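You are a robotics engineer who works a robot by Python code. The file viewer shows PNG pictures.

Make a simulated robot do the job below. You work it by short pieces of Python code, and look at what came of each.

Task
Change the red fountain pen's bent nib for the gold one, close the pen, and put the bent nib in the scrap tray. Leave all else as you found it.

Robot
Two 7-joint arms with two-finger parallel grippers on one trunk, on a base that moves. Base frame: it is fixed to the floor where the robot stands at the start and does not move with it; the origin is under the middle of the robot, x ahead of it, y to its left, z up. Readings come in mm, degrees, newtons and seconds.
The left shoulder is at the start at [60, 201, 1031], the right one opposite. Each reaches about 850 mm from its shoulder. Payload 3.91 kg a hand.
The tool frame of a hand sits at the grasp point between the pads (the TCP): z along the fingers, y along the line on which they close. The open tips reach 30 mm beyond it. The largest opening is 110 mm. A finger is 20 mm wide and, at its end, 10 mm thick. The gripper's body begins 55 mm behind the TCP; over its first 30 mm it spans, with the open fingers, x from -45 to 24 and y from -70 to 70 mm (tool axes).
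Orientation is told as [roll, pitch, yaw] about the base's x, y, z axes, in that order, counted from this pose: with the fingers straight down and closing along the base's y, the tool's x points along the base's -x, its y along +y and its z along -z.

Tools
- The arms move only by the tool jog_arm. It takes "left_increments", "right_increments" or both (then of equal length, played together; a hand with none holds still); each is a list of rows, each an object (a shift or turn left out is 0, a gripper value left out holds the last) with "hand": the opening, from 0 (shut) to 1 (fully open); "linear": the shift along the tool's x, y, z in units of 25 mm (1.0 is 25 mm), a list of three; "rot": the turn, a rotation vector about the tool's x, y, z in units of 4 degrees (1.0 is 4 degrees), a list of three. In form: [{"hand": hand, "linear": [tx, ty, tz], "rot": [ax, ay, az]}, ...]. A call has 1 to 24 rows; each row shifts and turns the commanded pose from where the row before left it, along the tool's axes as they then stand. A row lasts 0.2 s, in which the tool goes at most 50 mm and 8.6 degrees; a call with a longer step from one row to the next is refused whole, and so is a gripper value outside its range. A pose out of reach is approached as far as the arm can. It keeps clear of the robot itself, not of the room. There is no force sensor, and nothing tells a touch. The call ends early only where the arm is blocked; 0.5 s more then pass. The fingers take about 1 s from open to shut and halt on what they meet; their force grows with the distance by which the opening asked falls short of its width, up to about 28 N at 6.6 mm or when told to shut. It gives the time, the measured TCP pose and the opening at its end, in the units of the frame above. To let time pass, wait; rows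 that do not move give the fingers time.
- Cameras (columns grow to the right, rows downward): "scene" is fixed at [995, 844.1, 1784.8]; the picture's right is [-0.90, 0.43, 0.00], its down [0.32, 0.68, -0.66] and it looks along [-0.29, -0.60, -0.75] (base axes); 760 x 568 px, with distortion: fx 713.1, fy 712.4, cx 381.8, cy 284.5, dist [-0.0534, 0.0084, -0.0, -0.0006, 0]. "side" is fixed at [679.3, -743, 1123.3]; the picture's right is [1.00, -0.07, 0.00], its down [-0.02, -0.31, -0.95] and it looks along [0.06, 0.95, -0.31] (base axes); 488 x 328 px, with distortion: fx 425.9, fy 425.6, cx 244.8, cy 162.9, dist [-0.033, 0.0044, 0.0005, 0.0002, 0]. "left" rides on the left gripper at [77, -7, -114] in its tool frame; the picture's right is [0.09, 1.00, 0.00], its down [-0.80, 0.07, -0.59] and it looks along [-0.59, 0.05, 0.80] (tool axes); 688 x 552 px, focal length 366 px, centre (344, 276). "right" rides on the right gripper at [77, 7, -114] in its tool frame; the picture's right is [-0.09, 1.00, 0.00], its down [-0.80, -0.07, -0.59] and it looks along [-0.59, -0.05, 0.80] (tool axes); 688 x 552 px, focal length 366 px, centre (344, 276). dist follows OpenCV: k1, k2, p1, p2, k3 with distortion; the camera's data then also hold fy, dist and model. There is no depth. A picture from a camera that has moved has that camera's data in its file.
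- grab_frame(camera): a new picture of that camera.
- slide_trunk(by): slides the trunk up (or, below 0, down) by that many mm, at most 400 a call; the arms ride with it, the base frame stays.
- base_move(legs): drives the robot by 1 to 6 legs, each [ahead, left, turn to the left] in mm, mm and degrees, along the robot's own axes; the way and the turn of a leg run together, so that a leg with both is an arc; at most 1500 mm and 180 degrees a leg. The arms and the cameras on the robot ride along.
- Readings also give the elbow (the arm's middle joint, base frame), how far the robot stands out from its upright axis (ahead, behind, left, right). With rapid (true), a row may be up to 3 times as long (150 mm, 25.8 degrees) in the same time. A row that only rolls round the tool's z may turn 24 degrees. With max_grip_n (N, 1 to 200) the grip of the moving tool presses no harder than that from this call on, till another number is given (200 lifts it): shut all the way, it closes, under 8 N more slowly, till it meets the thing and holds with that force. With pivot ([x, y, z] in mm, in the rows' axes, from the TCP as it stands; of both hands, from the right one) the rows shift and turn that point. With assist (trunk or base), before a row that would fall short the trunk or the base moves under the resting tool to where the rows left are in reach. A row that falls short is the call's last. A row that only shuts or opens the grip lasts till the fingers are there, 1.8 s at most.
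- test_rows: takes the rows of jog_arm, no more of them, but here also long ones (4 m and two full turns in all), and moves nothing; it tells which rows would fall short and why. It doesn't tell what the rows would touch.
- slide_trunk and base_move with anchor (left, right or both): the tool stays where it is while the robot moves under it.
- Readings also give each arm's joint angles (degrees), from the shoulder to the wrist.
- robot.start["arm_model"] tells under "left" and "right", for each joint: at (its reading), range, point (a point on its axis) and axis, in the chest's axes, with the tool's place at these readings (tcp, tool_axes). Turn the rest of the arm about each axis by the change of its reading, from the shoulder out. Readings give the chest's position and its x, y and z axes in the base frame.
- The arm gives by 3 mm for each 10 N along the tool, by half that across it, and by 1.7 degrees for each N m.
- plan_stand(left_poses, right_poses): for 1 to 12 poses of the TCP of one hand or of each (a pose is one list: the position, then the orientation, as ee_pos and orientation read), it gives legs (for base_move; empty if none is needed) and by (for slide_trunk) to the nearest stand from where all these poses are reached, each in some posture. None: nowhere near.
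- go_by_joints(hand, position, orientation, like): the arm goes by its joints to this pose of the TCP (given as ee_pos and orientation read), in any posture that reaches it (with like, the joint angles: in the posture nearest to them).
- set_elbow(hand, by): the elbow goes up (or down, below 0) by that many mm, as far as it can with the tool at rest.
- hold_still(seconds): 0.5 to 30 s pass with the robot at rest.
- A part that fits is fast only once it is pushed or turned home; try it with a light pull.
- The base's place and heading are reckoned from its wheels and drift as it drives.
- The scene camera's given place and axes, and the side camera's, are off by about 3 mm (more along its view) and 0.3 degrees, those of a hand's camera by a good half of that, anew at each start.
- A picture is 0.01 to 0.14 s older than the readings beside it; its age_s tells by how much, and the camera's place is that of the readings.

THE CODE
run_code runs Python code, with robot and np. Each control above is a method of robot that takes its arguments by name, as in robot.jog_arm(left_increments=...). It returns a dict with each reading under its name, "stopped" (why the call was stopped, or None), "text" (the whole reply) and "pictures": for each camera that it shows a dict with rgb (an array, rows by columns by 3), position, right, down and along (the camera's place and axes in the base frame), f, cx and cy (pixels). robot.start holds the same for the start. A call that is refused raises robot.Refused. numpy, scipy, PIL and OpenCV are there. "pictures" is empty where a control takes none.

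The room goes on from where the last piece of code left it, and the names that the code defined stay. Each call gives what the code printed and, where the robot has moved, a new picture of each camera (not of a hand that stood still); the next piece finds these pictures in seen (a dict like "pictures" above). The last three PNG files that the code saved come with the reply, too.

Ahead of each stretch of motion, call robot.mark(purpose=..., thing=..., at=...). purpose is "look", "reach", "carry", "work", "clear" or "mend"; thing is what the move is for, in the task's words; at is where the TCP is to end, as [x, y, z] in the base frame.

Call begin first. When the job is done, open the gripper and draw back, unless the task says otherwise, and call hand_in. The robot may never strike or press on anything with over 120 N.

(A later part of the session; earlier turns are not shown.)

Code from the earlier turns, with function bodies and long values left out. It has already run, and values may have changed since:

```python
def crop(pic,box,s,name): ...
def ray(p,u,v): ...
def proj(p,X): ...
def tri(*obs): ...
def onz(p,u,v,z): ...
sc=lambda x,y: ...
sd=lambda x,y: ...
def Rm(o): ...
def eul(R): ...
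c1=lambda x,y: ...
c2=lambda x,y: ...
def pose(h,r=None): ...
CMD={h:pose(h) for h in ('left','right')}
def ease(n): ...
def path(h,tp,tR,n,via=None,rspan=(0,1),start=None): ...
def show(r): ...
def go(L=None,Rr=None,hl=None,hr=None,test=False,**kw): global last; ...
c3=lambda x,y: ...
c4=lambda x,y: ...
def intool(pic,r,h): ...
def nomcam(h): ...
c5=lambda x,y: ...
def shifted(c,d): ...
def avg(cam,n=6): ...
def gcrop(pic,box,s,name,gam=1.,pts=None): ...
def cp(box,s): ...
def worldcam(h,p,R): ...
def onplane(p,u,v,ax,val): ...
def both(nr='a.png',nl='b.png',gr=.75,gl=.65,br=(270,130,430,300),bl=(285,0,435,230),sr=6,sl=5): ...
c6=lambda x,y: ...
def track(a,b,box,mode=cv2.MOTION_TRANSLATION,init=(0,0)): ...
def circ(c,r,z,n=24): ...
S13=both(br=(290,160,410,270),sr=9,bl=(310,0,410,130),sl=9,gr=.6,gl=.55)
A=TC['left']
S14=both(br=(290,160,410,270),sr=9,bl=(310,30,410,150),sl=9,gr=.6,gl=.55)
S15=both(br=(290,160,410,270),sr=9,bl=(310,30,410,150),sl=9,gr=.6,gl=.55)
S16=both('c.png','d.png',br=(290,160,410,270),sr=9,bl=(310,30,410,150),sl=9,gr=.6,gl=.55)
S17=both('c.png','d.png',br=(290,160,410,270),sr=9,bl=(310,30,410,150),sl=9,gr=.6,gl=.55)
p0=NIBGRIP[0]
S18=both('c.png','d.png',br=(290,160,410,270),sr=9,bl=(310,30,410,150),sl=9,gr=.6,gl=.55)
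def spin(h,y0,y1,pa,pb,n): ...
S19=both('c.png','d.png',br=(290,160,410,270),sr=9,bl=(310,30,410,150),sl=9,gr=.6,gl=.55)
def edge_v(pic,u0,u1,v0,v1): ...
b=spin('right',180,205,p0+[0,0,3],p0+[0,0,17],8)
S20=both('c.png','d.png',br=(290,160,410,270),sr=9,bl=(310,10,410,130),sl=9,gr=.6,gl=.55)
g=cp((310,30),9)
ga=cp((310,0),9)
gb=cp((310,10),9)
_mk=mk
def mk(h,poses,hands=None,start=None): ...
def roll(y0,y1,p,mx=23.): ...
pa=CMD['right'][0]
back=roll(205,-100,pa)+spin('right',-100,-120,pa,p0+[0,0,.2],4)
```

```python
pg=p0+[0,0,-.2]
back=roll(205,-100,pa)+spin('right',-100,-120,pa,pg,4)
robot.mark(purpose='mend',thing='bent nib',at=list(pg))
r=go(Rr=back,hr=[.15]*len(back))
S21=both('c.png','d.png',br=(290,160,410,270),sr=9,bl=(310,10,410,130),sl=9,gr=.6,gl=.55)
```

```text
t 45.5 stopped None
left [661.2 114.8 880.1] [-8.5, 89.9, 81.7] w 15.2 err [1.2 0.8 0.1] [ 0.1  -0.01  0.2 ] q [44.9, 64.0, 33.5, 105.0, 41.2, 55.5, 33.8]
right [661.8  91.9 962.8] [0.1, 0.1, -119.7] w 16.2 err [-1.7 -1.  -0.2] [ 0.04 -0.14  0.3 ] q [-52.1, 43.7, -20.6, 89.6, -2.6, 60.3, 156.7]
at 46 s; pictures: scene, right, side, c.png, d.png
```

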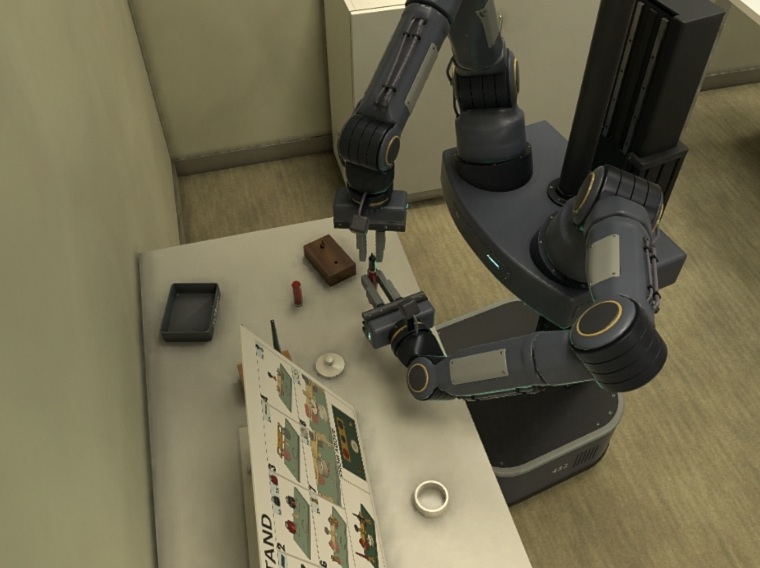

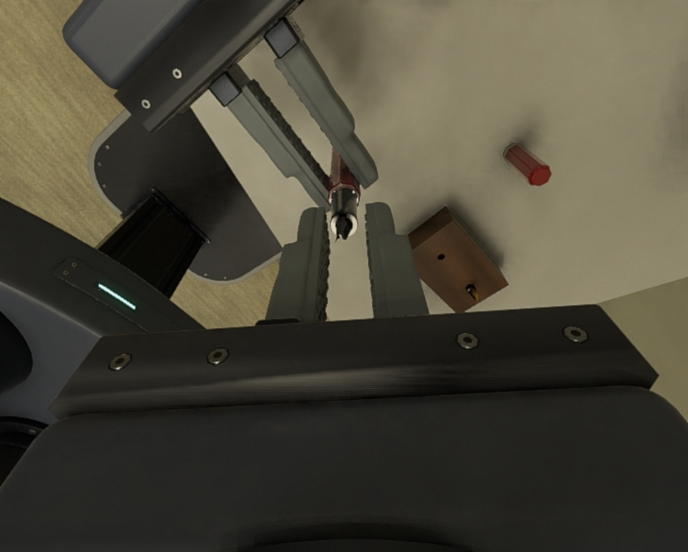

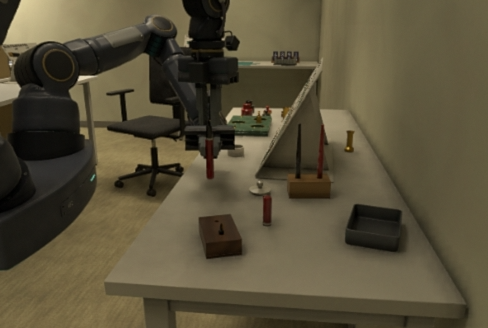

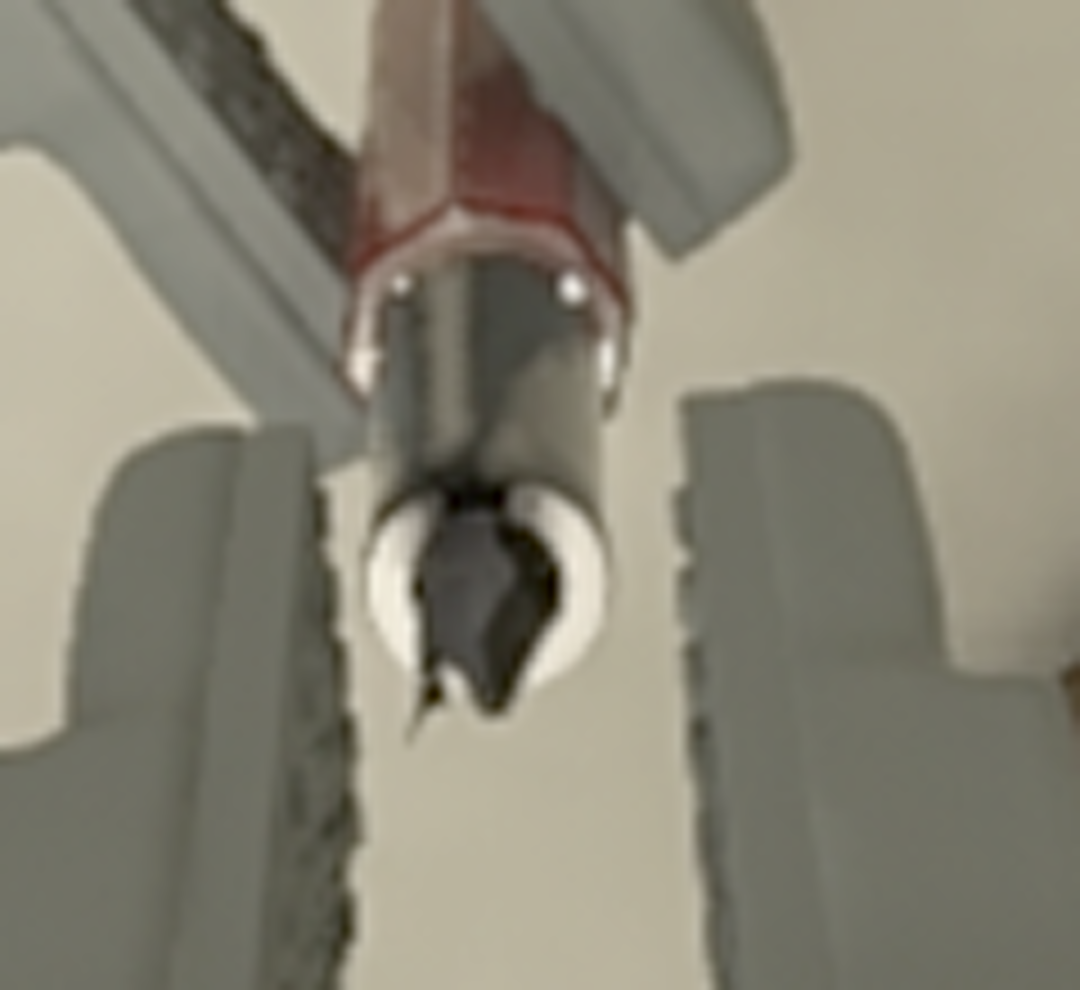

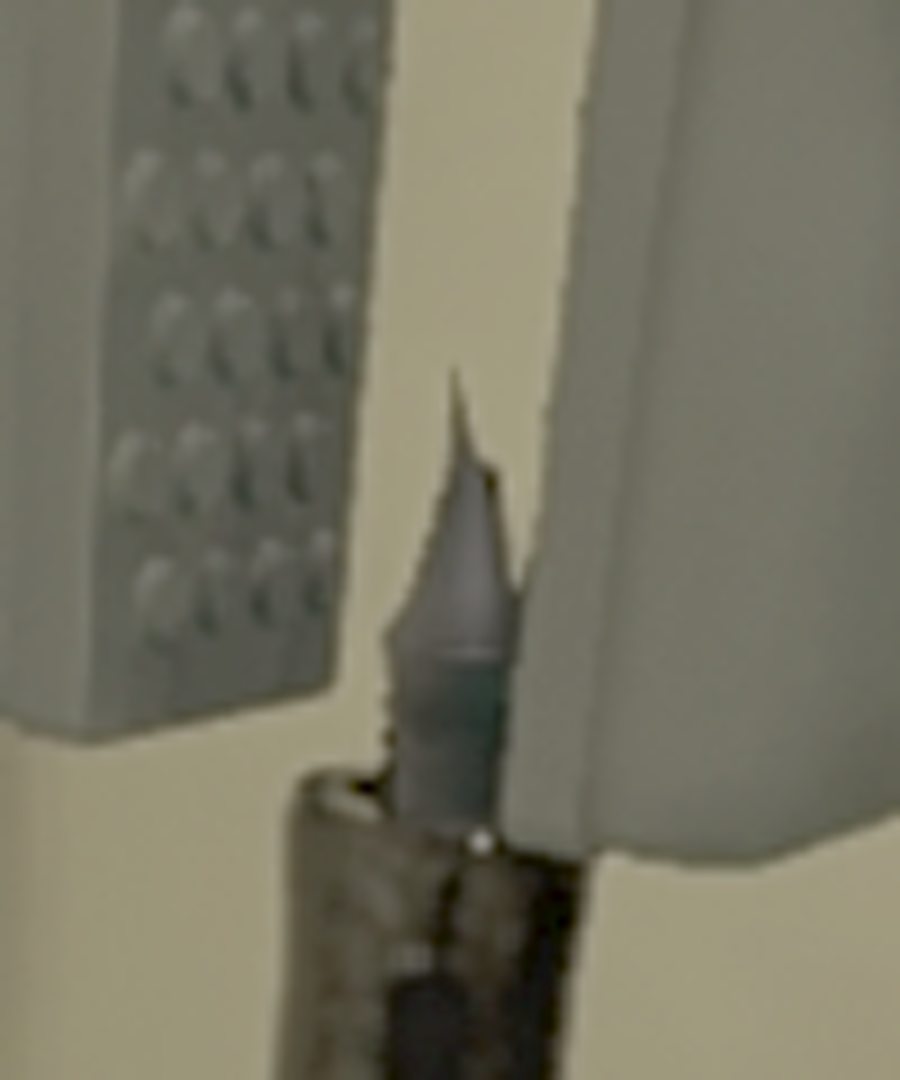

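```python
def stroke(y0,y1,pa,pb,mid=None):
    sg=np.sign(y1-y0)
    ps=[((pa+[0,0,(pb-pa)[2]*.5]),Rm([0,0,y0+8*sg]))]
    ym=mid if mid is not None else (y0+y1)/2
    def seg(a,b,p,end):
        n=int(np.ceil(abs(b-a)/23.+(.5 if end else 0)));w=np.ones(n)
        if end:w[-1]=.5
        return [(p,Rm([0,0,a+(b-a)*t])) for t in np.cumsum(w)/w.sum()]
    ps+=seg(y0+8*sg,ym,ps[0][0],False)
    ps+=[(pb,Rm([0,0,ym+8.4*sg]))]
    ps+=seg(ym+8.4*sg,y1,pb,True)
    return ps
off=np.array([-1.2,-.6,0])
robot.mark(purpose='work',thing='bent nib',at=list(pg+[0,0,2]))
r=go(Rr=[(pg+off,Rm([0,0,-120]))]*2,hr=[.13,0.])
b=stroke(-120,225,pg+off,pg+[0,0,2.],mid=-20)
go(Rr=b,test=True)
r=go(Rr=b)
S22=both('c.png','d.png',br=(290,160,410,270),sr=9,bl=(310,10,410,130),sl=9,gr=.6,gl=.55)
```

```text
t 46.4 stopped None
left [661.2 114.8 880.1] [-9.0, 89.8, 81.2] w 15.2 err [1.2 0.8 0.1] [ 0.2  -0.03  0.2 ] q [44.9, 64.0, 33.5, 105.0, 41.2, 55.5, 33.8]
right [660.4  92.  963.9] [0.0, 0.0, -119.7] w 5.3 err [-1.9 -0.3  0.9] [0.  0.  0.3] q [-52.3, 43.6, -20.6, 89.8, -2.6, 60.4, 156.9]
right_increments max step 1.7 23.0
every row is in reach
t 50.4 stopped None
left [660.3 113.6 881.9] [88.9, 90.0, 179.2] w 15.2 err [ 0.3 -0.4  1.9] [0.  0.  0.3] q [45.0, 64.0, 33.6, 105.0, 41.4, 55.6, 33.9]
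right [660.5  92.  964.6] [-0.1, -0.1, -134.9] w 5.3 err [-3.  -0.9 -0.4] [-0.    0.14  0.1 ] q [-5.5, 54.4, 53.0, 89.5, -54.2, 80.1, -151.6]
at 50 s; pictures: scene, right, left, side, c.png, d.png
```

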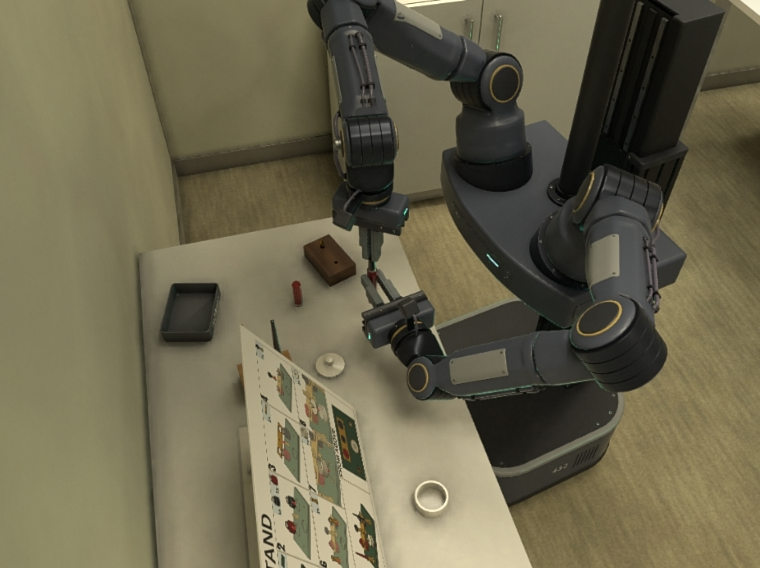

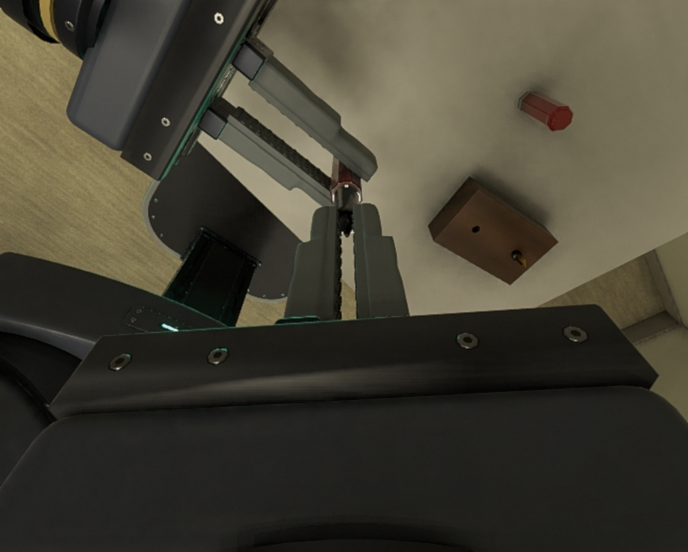

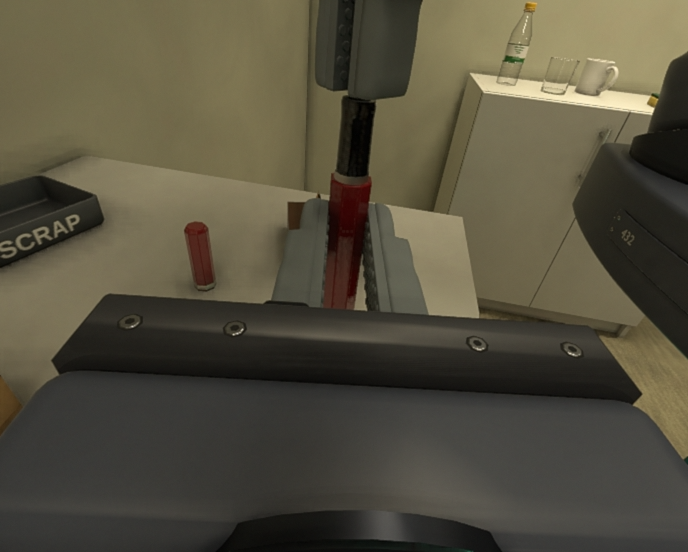

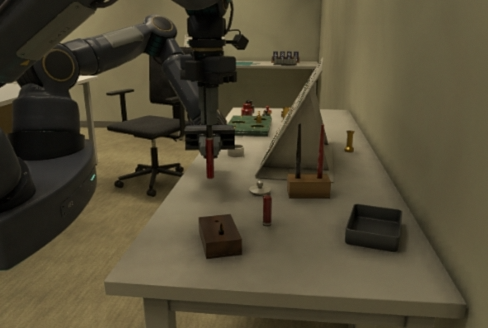

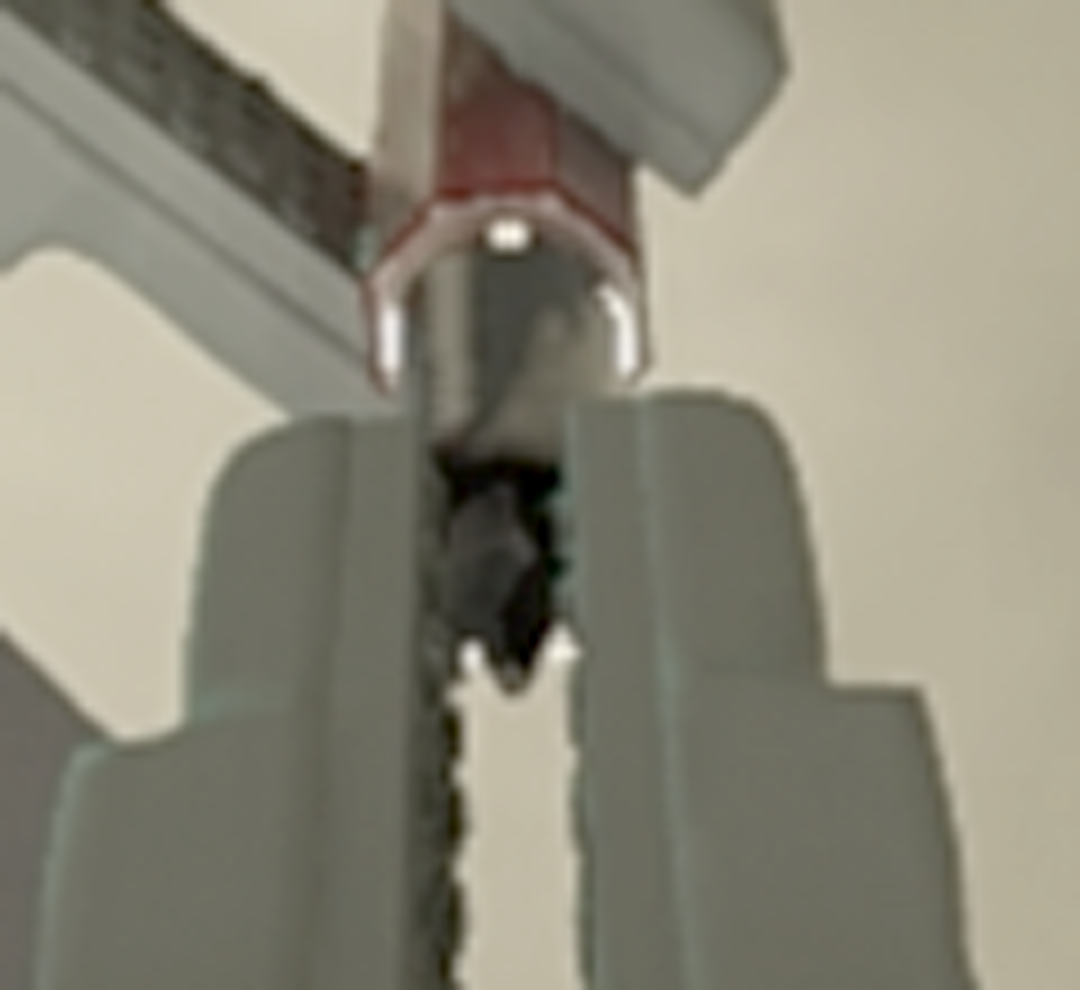

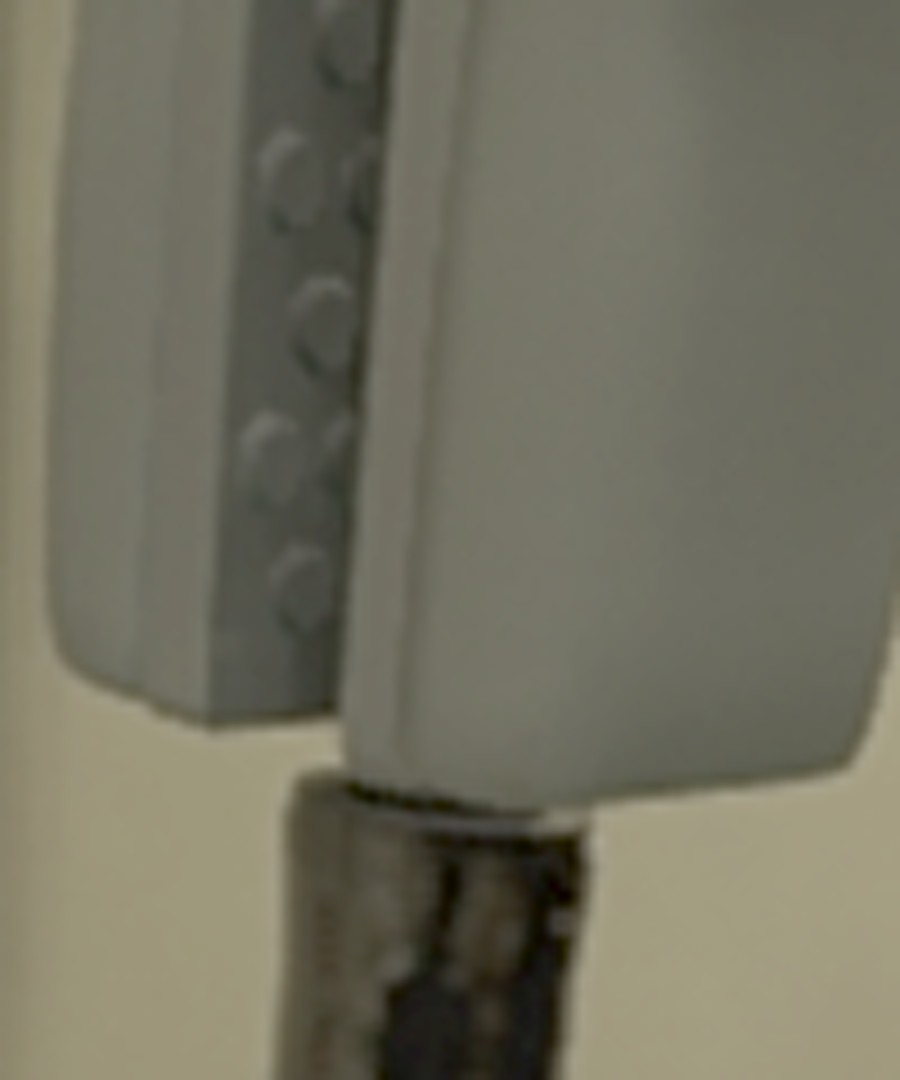

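```python
for nm,S in dict(S20=S20,S21=S21,S22=S22).items():
    L=S['left']
    print(nm,'cap shift',track(S14['left'],L,(180,214,220,292)),'bottle',track(S14['left'],L,(495,30,535,90)),'barrel',track(S14['left'],L,(334,165,372,195)))
print('S18',track(S14['left'],S18['left'],(180,214,220,292)))
gb=cp((310,10),9)
print('S21 tips',onz(A,*gb(90,745),18.6),onz(A,*gb(335,690),36),onz(A,*gb(497,848),10))
print('S22 tips',onz(A,*gb(212,730),28.2))
print('S18->S22 finger',track(S18['left'],S22['left'],(318,40,345,92)))
for S in (S14,S15,S16,S17,S18,S19,S20,S21,S22): print(S['right']['position'],S['left']['position'])
```

```text
S20 cap shift [-0.07 -0.09  1.  ] bottle [-0.74 -1.47  0.99] barrel [-0.25 -0.    0.99]
S21 cap shift [-0.06 -0.03  1.  ] bottle [-0.75 -1.29  1.  ] barrel [-0.09 -0.05  1.  ]
S22 cap shift [0.29 1.44 1.  ] bottle [-0.69  1.04  1.  ] barrel [-0.14  0.01  1.  ]
S18 [0.73 0.12 1.  ]
S21 tips [ 53.6 -12.8  18.6] [53.5 -3.7 36. ] [53.2  1.8 10. ]
S22 tips [52.9 -8.5 28.2]
S18->S22 finger [1.29 1.6  1.  ]
[ 584.3   98.5 1077.5] [665.2 229.8 957.2]
[ 584.3   98.2 1077.5] [665.1 230.  957. ]
[ 585.6   97.7 1080.8] [667.1 227.7 958.1]
[ 585.1   99.  1086.3] [666.8 230.1 959.4]
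[ 604.    42.1 1079.5] [666.8 229.2 956.5]
[ 739.8   86.2 1079.5] [665.6 228.8 956.6]
[ 734.5  118.7 1093.2] [666.4 229.  957.3]
[ 706.8  155.7 1076.9] [666.4 229.2 957.3]
[ 722.2  141.7 1079.8] [666.  228.5 957.4]
at 50 s; pictures: none, as the robot has not moved
```

```python
robot.mark(purpose='work',thing='bent nib',at=list(pg+[0,0,.5]))
b=spin('right',225,240,pg+[0,0,2.],pg+[0,0,.5],2)
r=go(Rr=b+[b[-1]],hr=[0,0,.17])
S23=both('c.png','d.png',br=(290,160,410,270),sr=9,bl=(310,10,410,130),sl=9,gr=.6,gl=.55)
print('nib',track(S21['left'],S23['left'],(350,46,366,84)),'section',track(S21['left'],S23['left'],(338,93,352,125)))
```

```text
t 51.4 stopped None
left [660.5 113.9 879.8] [-7.5, 89.8, 82.8] w 15.2 err [ 0.5 -0.1 -0.2] [ 0.2  -0.03  0.3 ] q [44.9, 64.0, 33.5, 105.0, 41.2, 55.5, 33.8]
right [661.2  93.2 965. ] [-0.2, 0.1, -119.8] w 18.4 err [-2.3  0.3  1.5] [0.19 0.12 0.2 ] q [-4.1, 56.1, 56.0, 89.5, -56.6, 81.8, -165.2]
nib [ 0.21 -1.19  0.99] section [-0.13  0.24  0.99]
at 51 s; pictures: scene, right, left, side, c.png, d.png
```

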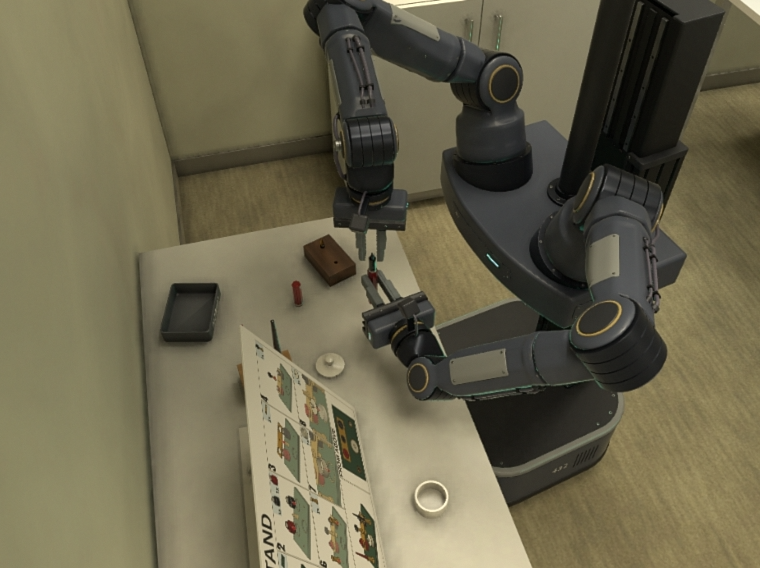

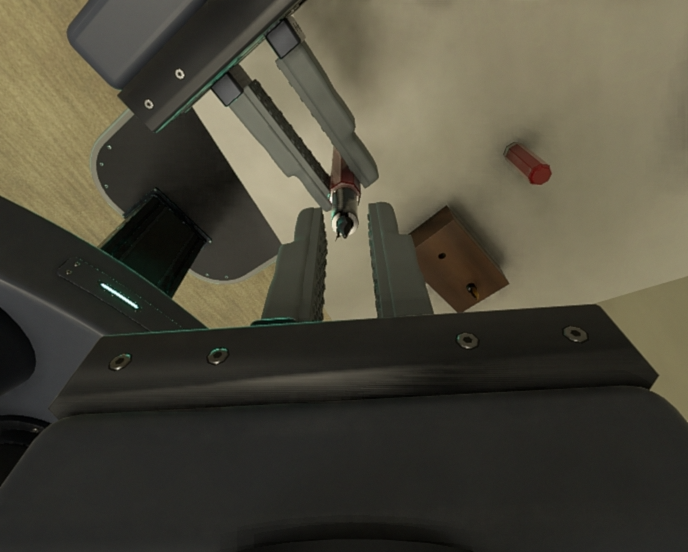

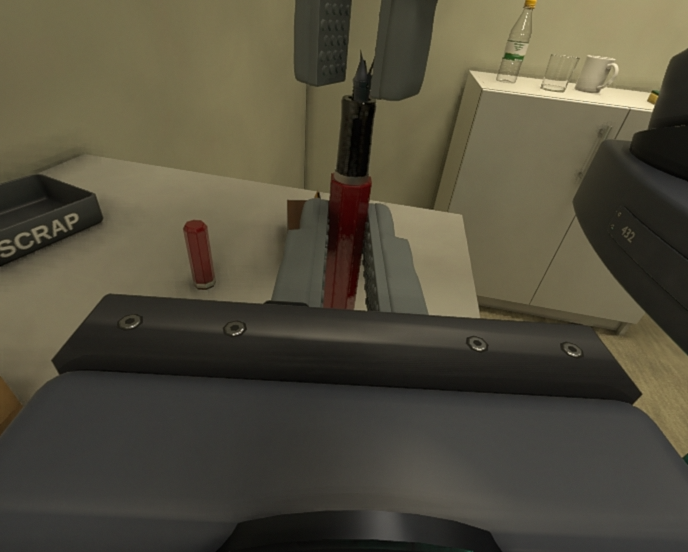

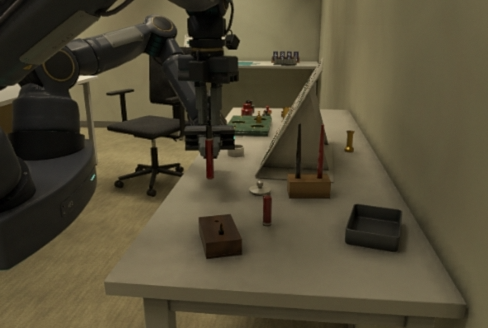

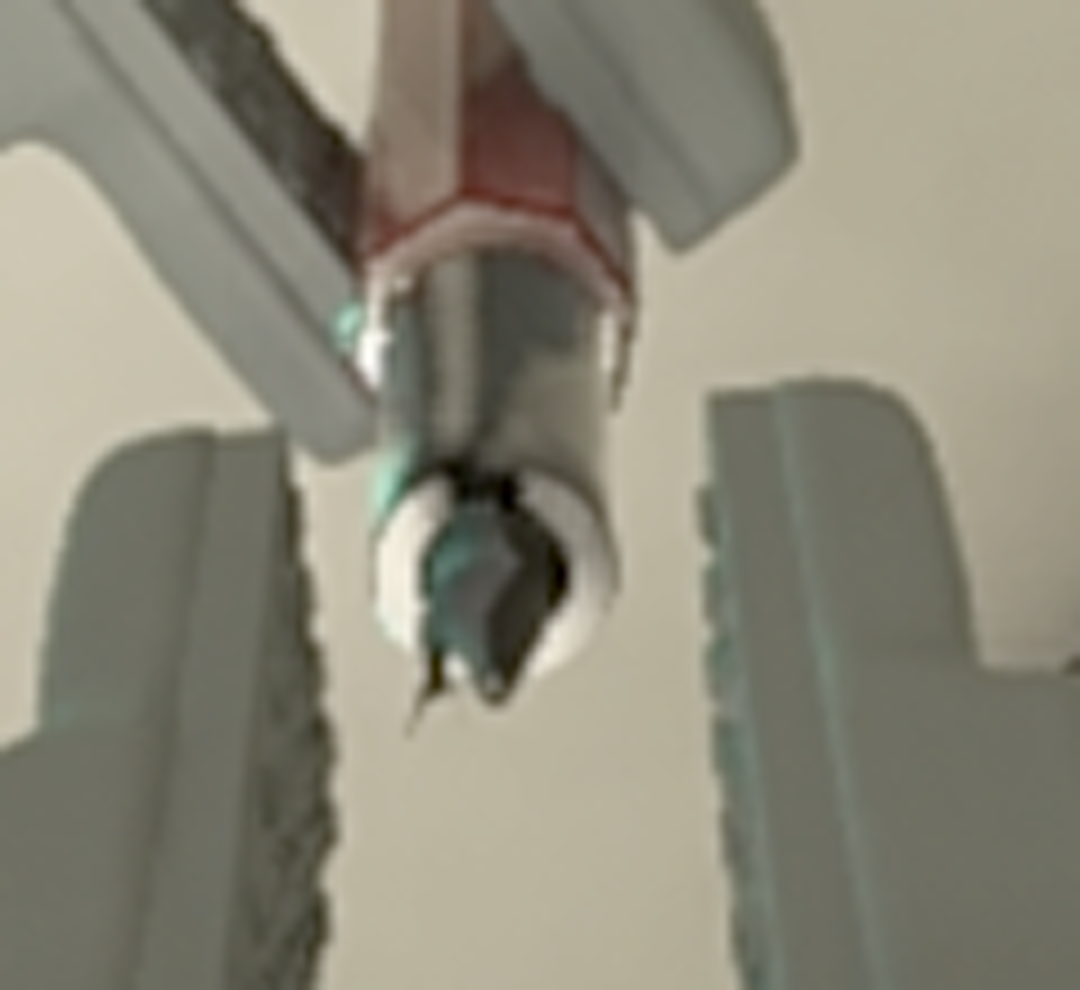

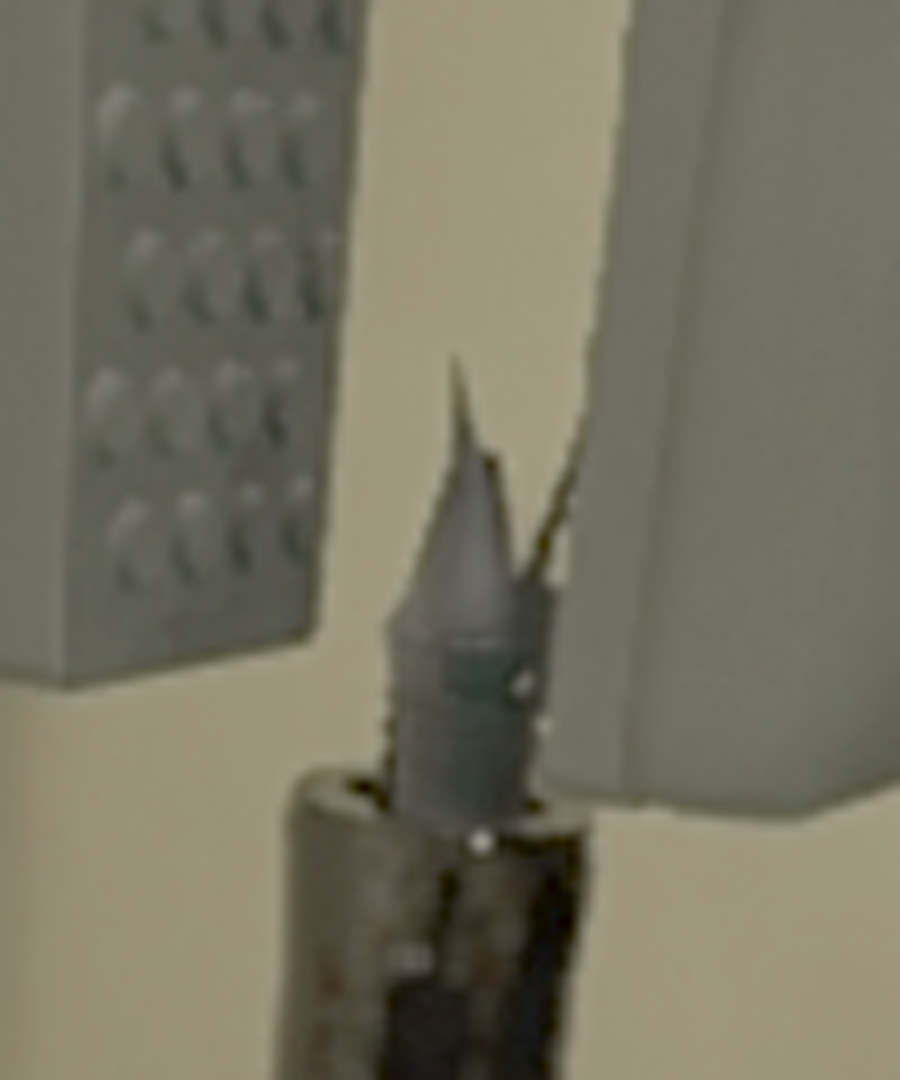

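```python
def windback(y0,y1,pa,pb):
    sg=np.sign(y1-y0)
    n=int(np.ceil((abs(y1-y0)-8)/23.8+.5));w=np.ones(n);w[0]=.5
    ps=[(pa,Rm([0,0,y0+(y1-8*sg-y0)*t])) for t in np.cumsum(w)/w.sum()]
    return ps+[(pb,Rm([0,0,y1]))]
robot.mark(purpose='work',thing='bent nib',at=list(pg+[0,0,3]))
pa=CMD['right'][0];pb=pg+off+[0,0,.2]
b=windback(240,-120,pa,pb)
r=go(Rr=b+[b[-1]],hr=[None]*(len(b)-1)+[.13,0.])
S24=both('a.png','b.png',br=(290,160,410,270),sr=9,bl=(310,10,410,130),sl=9,gr=.6,gl=.55)
assert 4.5<r['right_gripper_width']<6.5
b=stroke(-120,240,pb,pg+[0,0,3.],mid=-20)
r=go(Rr=b)
S25=both('c.png','d.png',br=(290,160,410,270),sr=9,bl=(310,10,410,130),sl=9,gr=.6,gl=.55)
for S in(S24,S25):print('load',track(S14['left'],S['left'],(180,214,220,292)))
print('fingers',track(S24['left'],S25['left'],(320,40,350,92)))
```

```text
t 55.7 stopped None
left [660.4 114.1 880. ] [-32.9, 89.7, 57.3] w 15.2 err [0.4 0.1 0. ] [ 0.25 -0.16  0.2 ] q [44.9, 64.1, 33.5, 104.9, 41.1, 55.6, 33.7]
right [659.2  92.9 964.3] [-0.1, 0.0, -120.1] w 5.5 err [-3.1  0.6  1.1] [ 0.05  0.09 -0.1 ] q [-52.3, 43.7, -20.8, 89.8, -2.2, 60.3, 156.9]
t 59.7 stopped None
left [660.3 114.8 882.2] [96.7, 89.9, -172.9] w 15.2 err [0.3 0.8 2.2] [-0.01  0.1   0.4 ] q [45.0, 64.0, 33.6, 105.0, 41.4, 55.5, 33.8]
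right [660.4  91.8 965.8] [-0.2, -0.2, -119.9] w 5.5 err [-3.1 -1.1 -0.2] [-0.07  0.27  0.1 ] q [-4.1, 56.2, 56.1, 89.3, -56.5, 82.1, -165.4]
load [-0.32  0.39  1.  ]
load [1.48 2.34 0.99]
fingers [ 0.07 -0.82  1.  ]
at 60 s; pictures: scene, right, left, side, b.png, c.png, d.png
```

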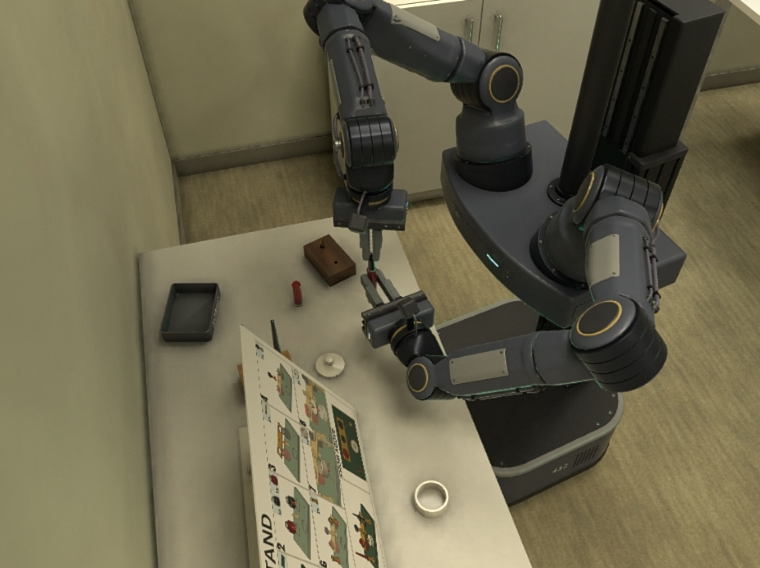

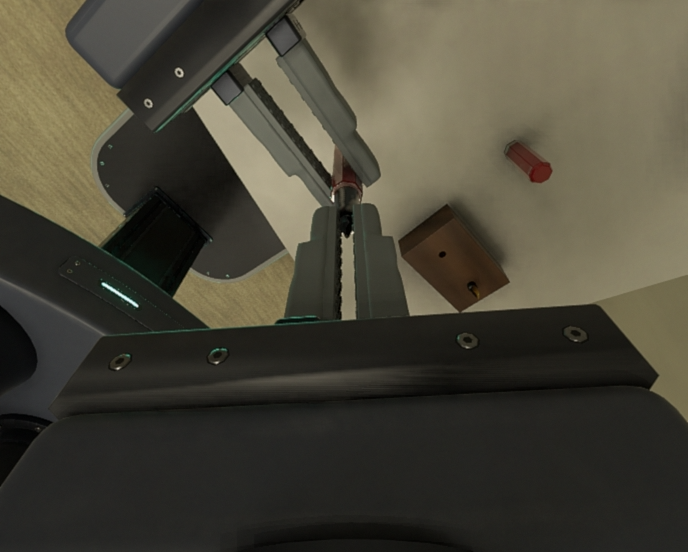

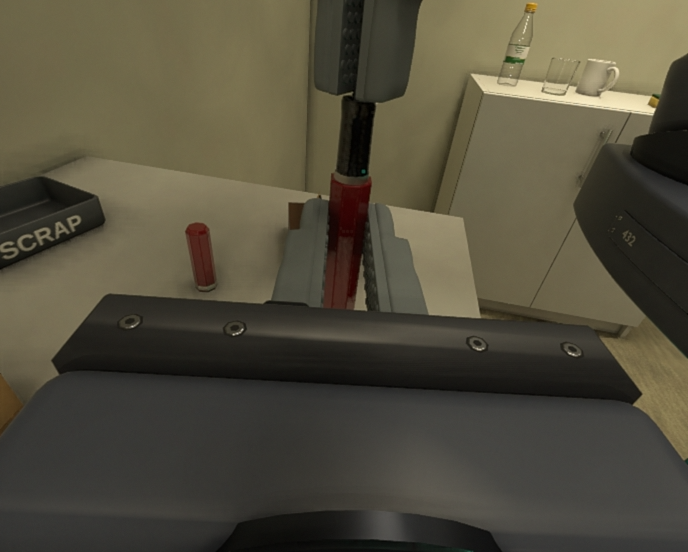

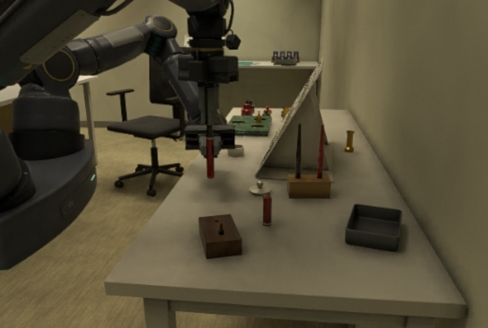

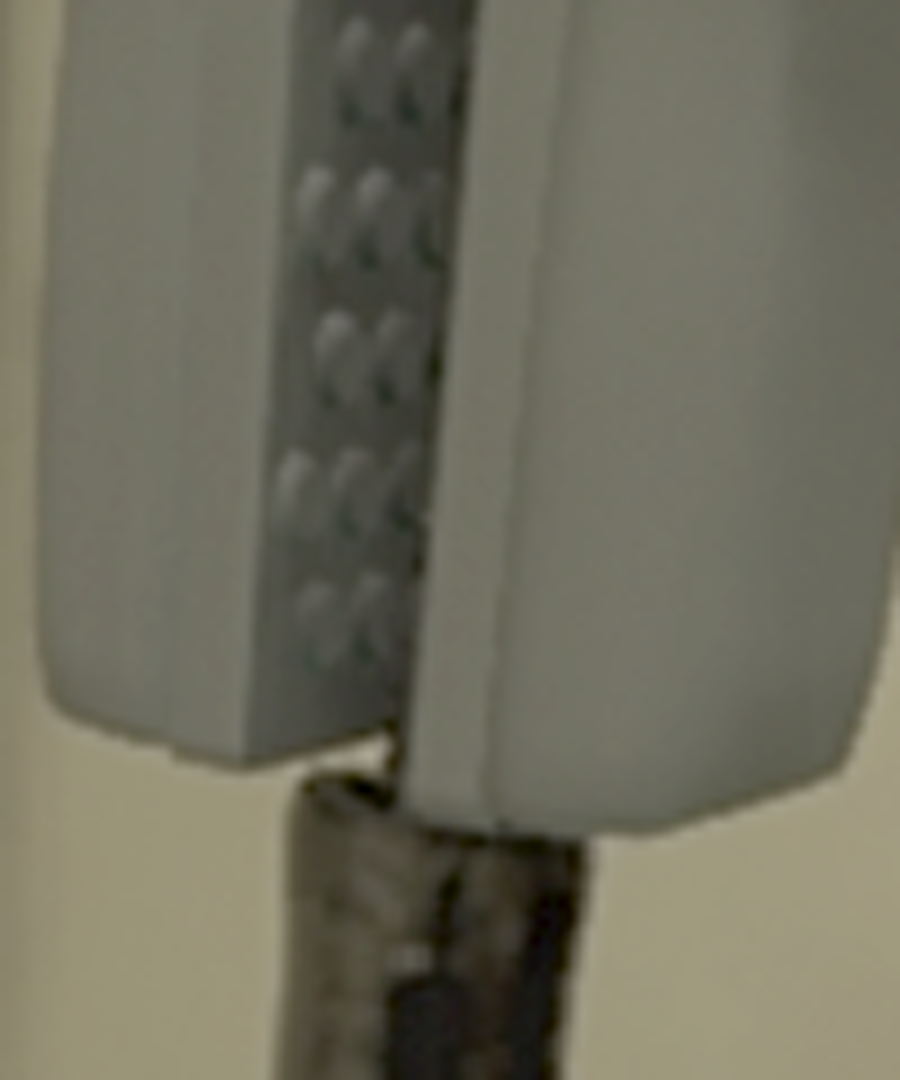

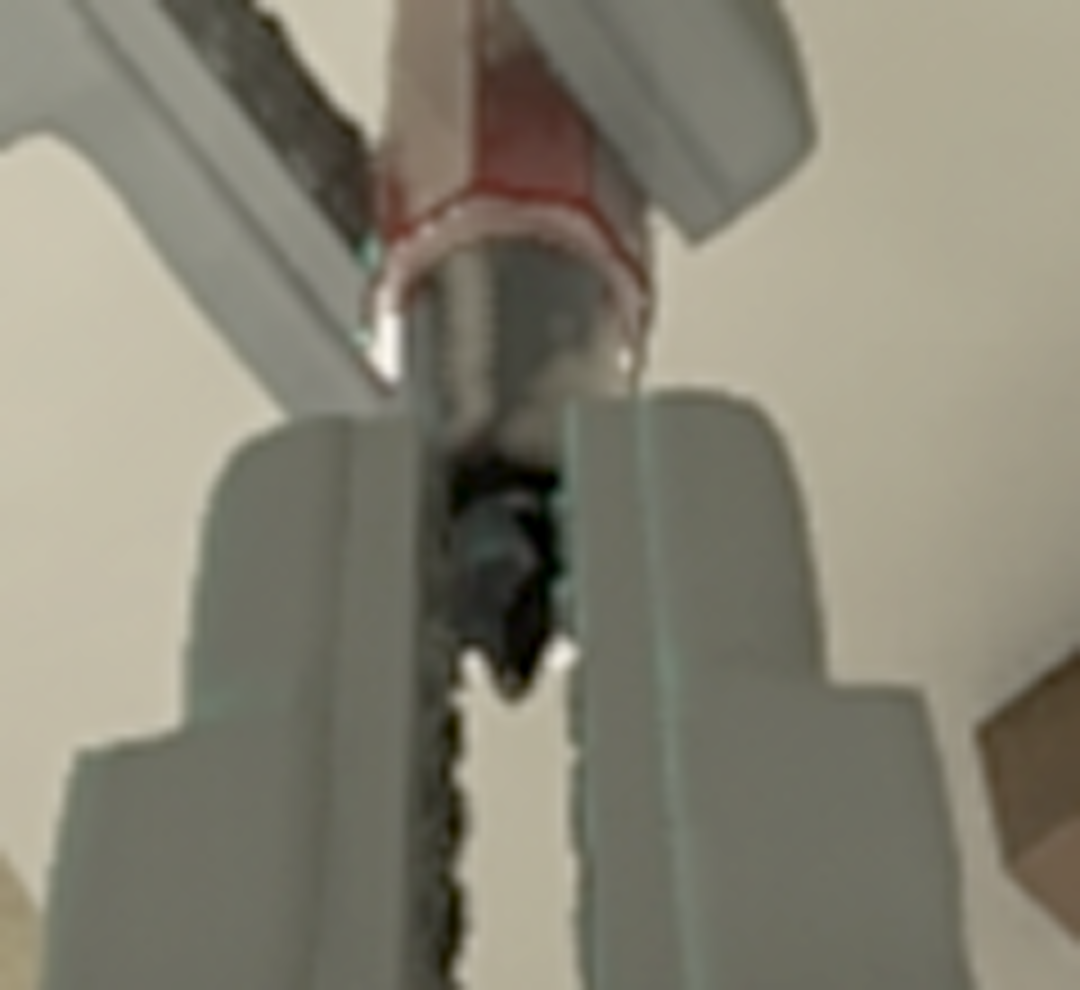

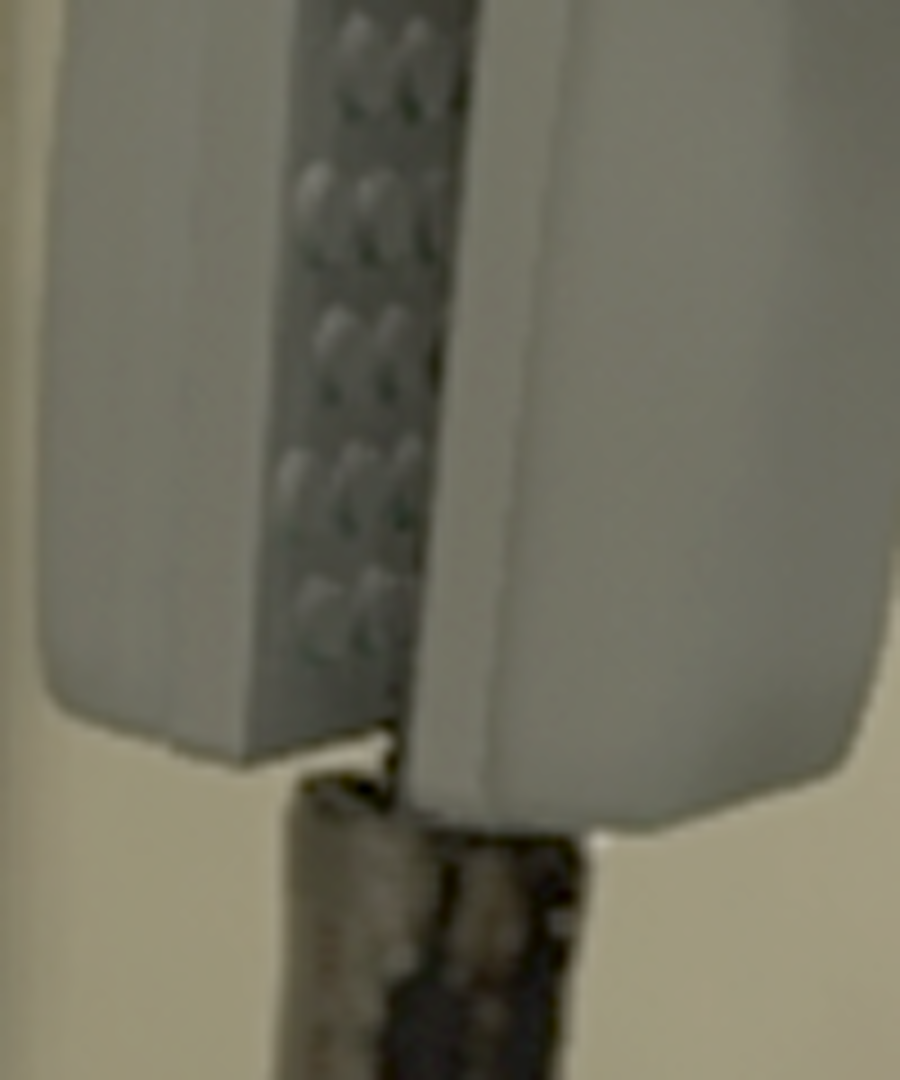

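```python
robot.mark(purpose='work',thing='bent nib',at=list(pg+[0,0,9]))
r=go(Rr=path('right',pg+[0,0,9],None,4))
S26=both('c.png','d.png',br=(290,160,410,270),sr=9,bl=(310,10,410,130),sl=9,gr=.6,gl=.55)
print('load',track(S14['left'],S26['left'],(180,214,220,292),init=(0,4)))
print('fingers',track(S24['left'],S26['left'],(320,40,350,92)))
```

```text
t 60.7 stopped None
left [661.  112.5 884.9] [177.1, 89.5, -92.7] w 15.2 err [ 1.  -1.5  4.9] [-0.5   0.02  0.2 ] q [45.0, 64.0, 33.9, 105.1, 41.6, 55.9, 33.9]
right [661.   90.8 968.6] [-0.3, -0.4, -120.0] w 5.5 err [-2.5 -2.1 -3.4] [-0.2   0.46 -0.  ] q [-4.2, 55.9, 56.1, 89.1, -56.1, 82.5, -165.4]
load [0.84 7.81 0.98]
fingers [-0.18 -0.96  1.  ]
at 61 s; pictures: scene, right, left, side, c.png, d.png
```

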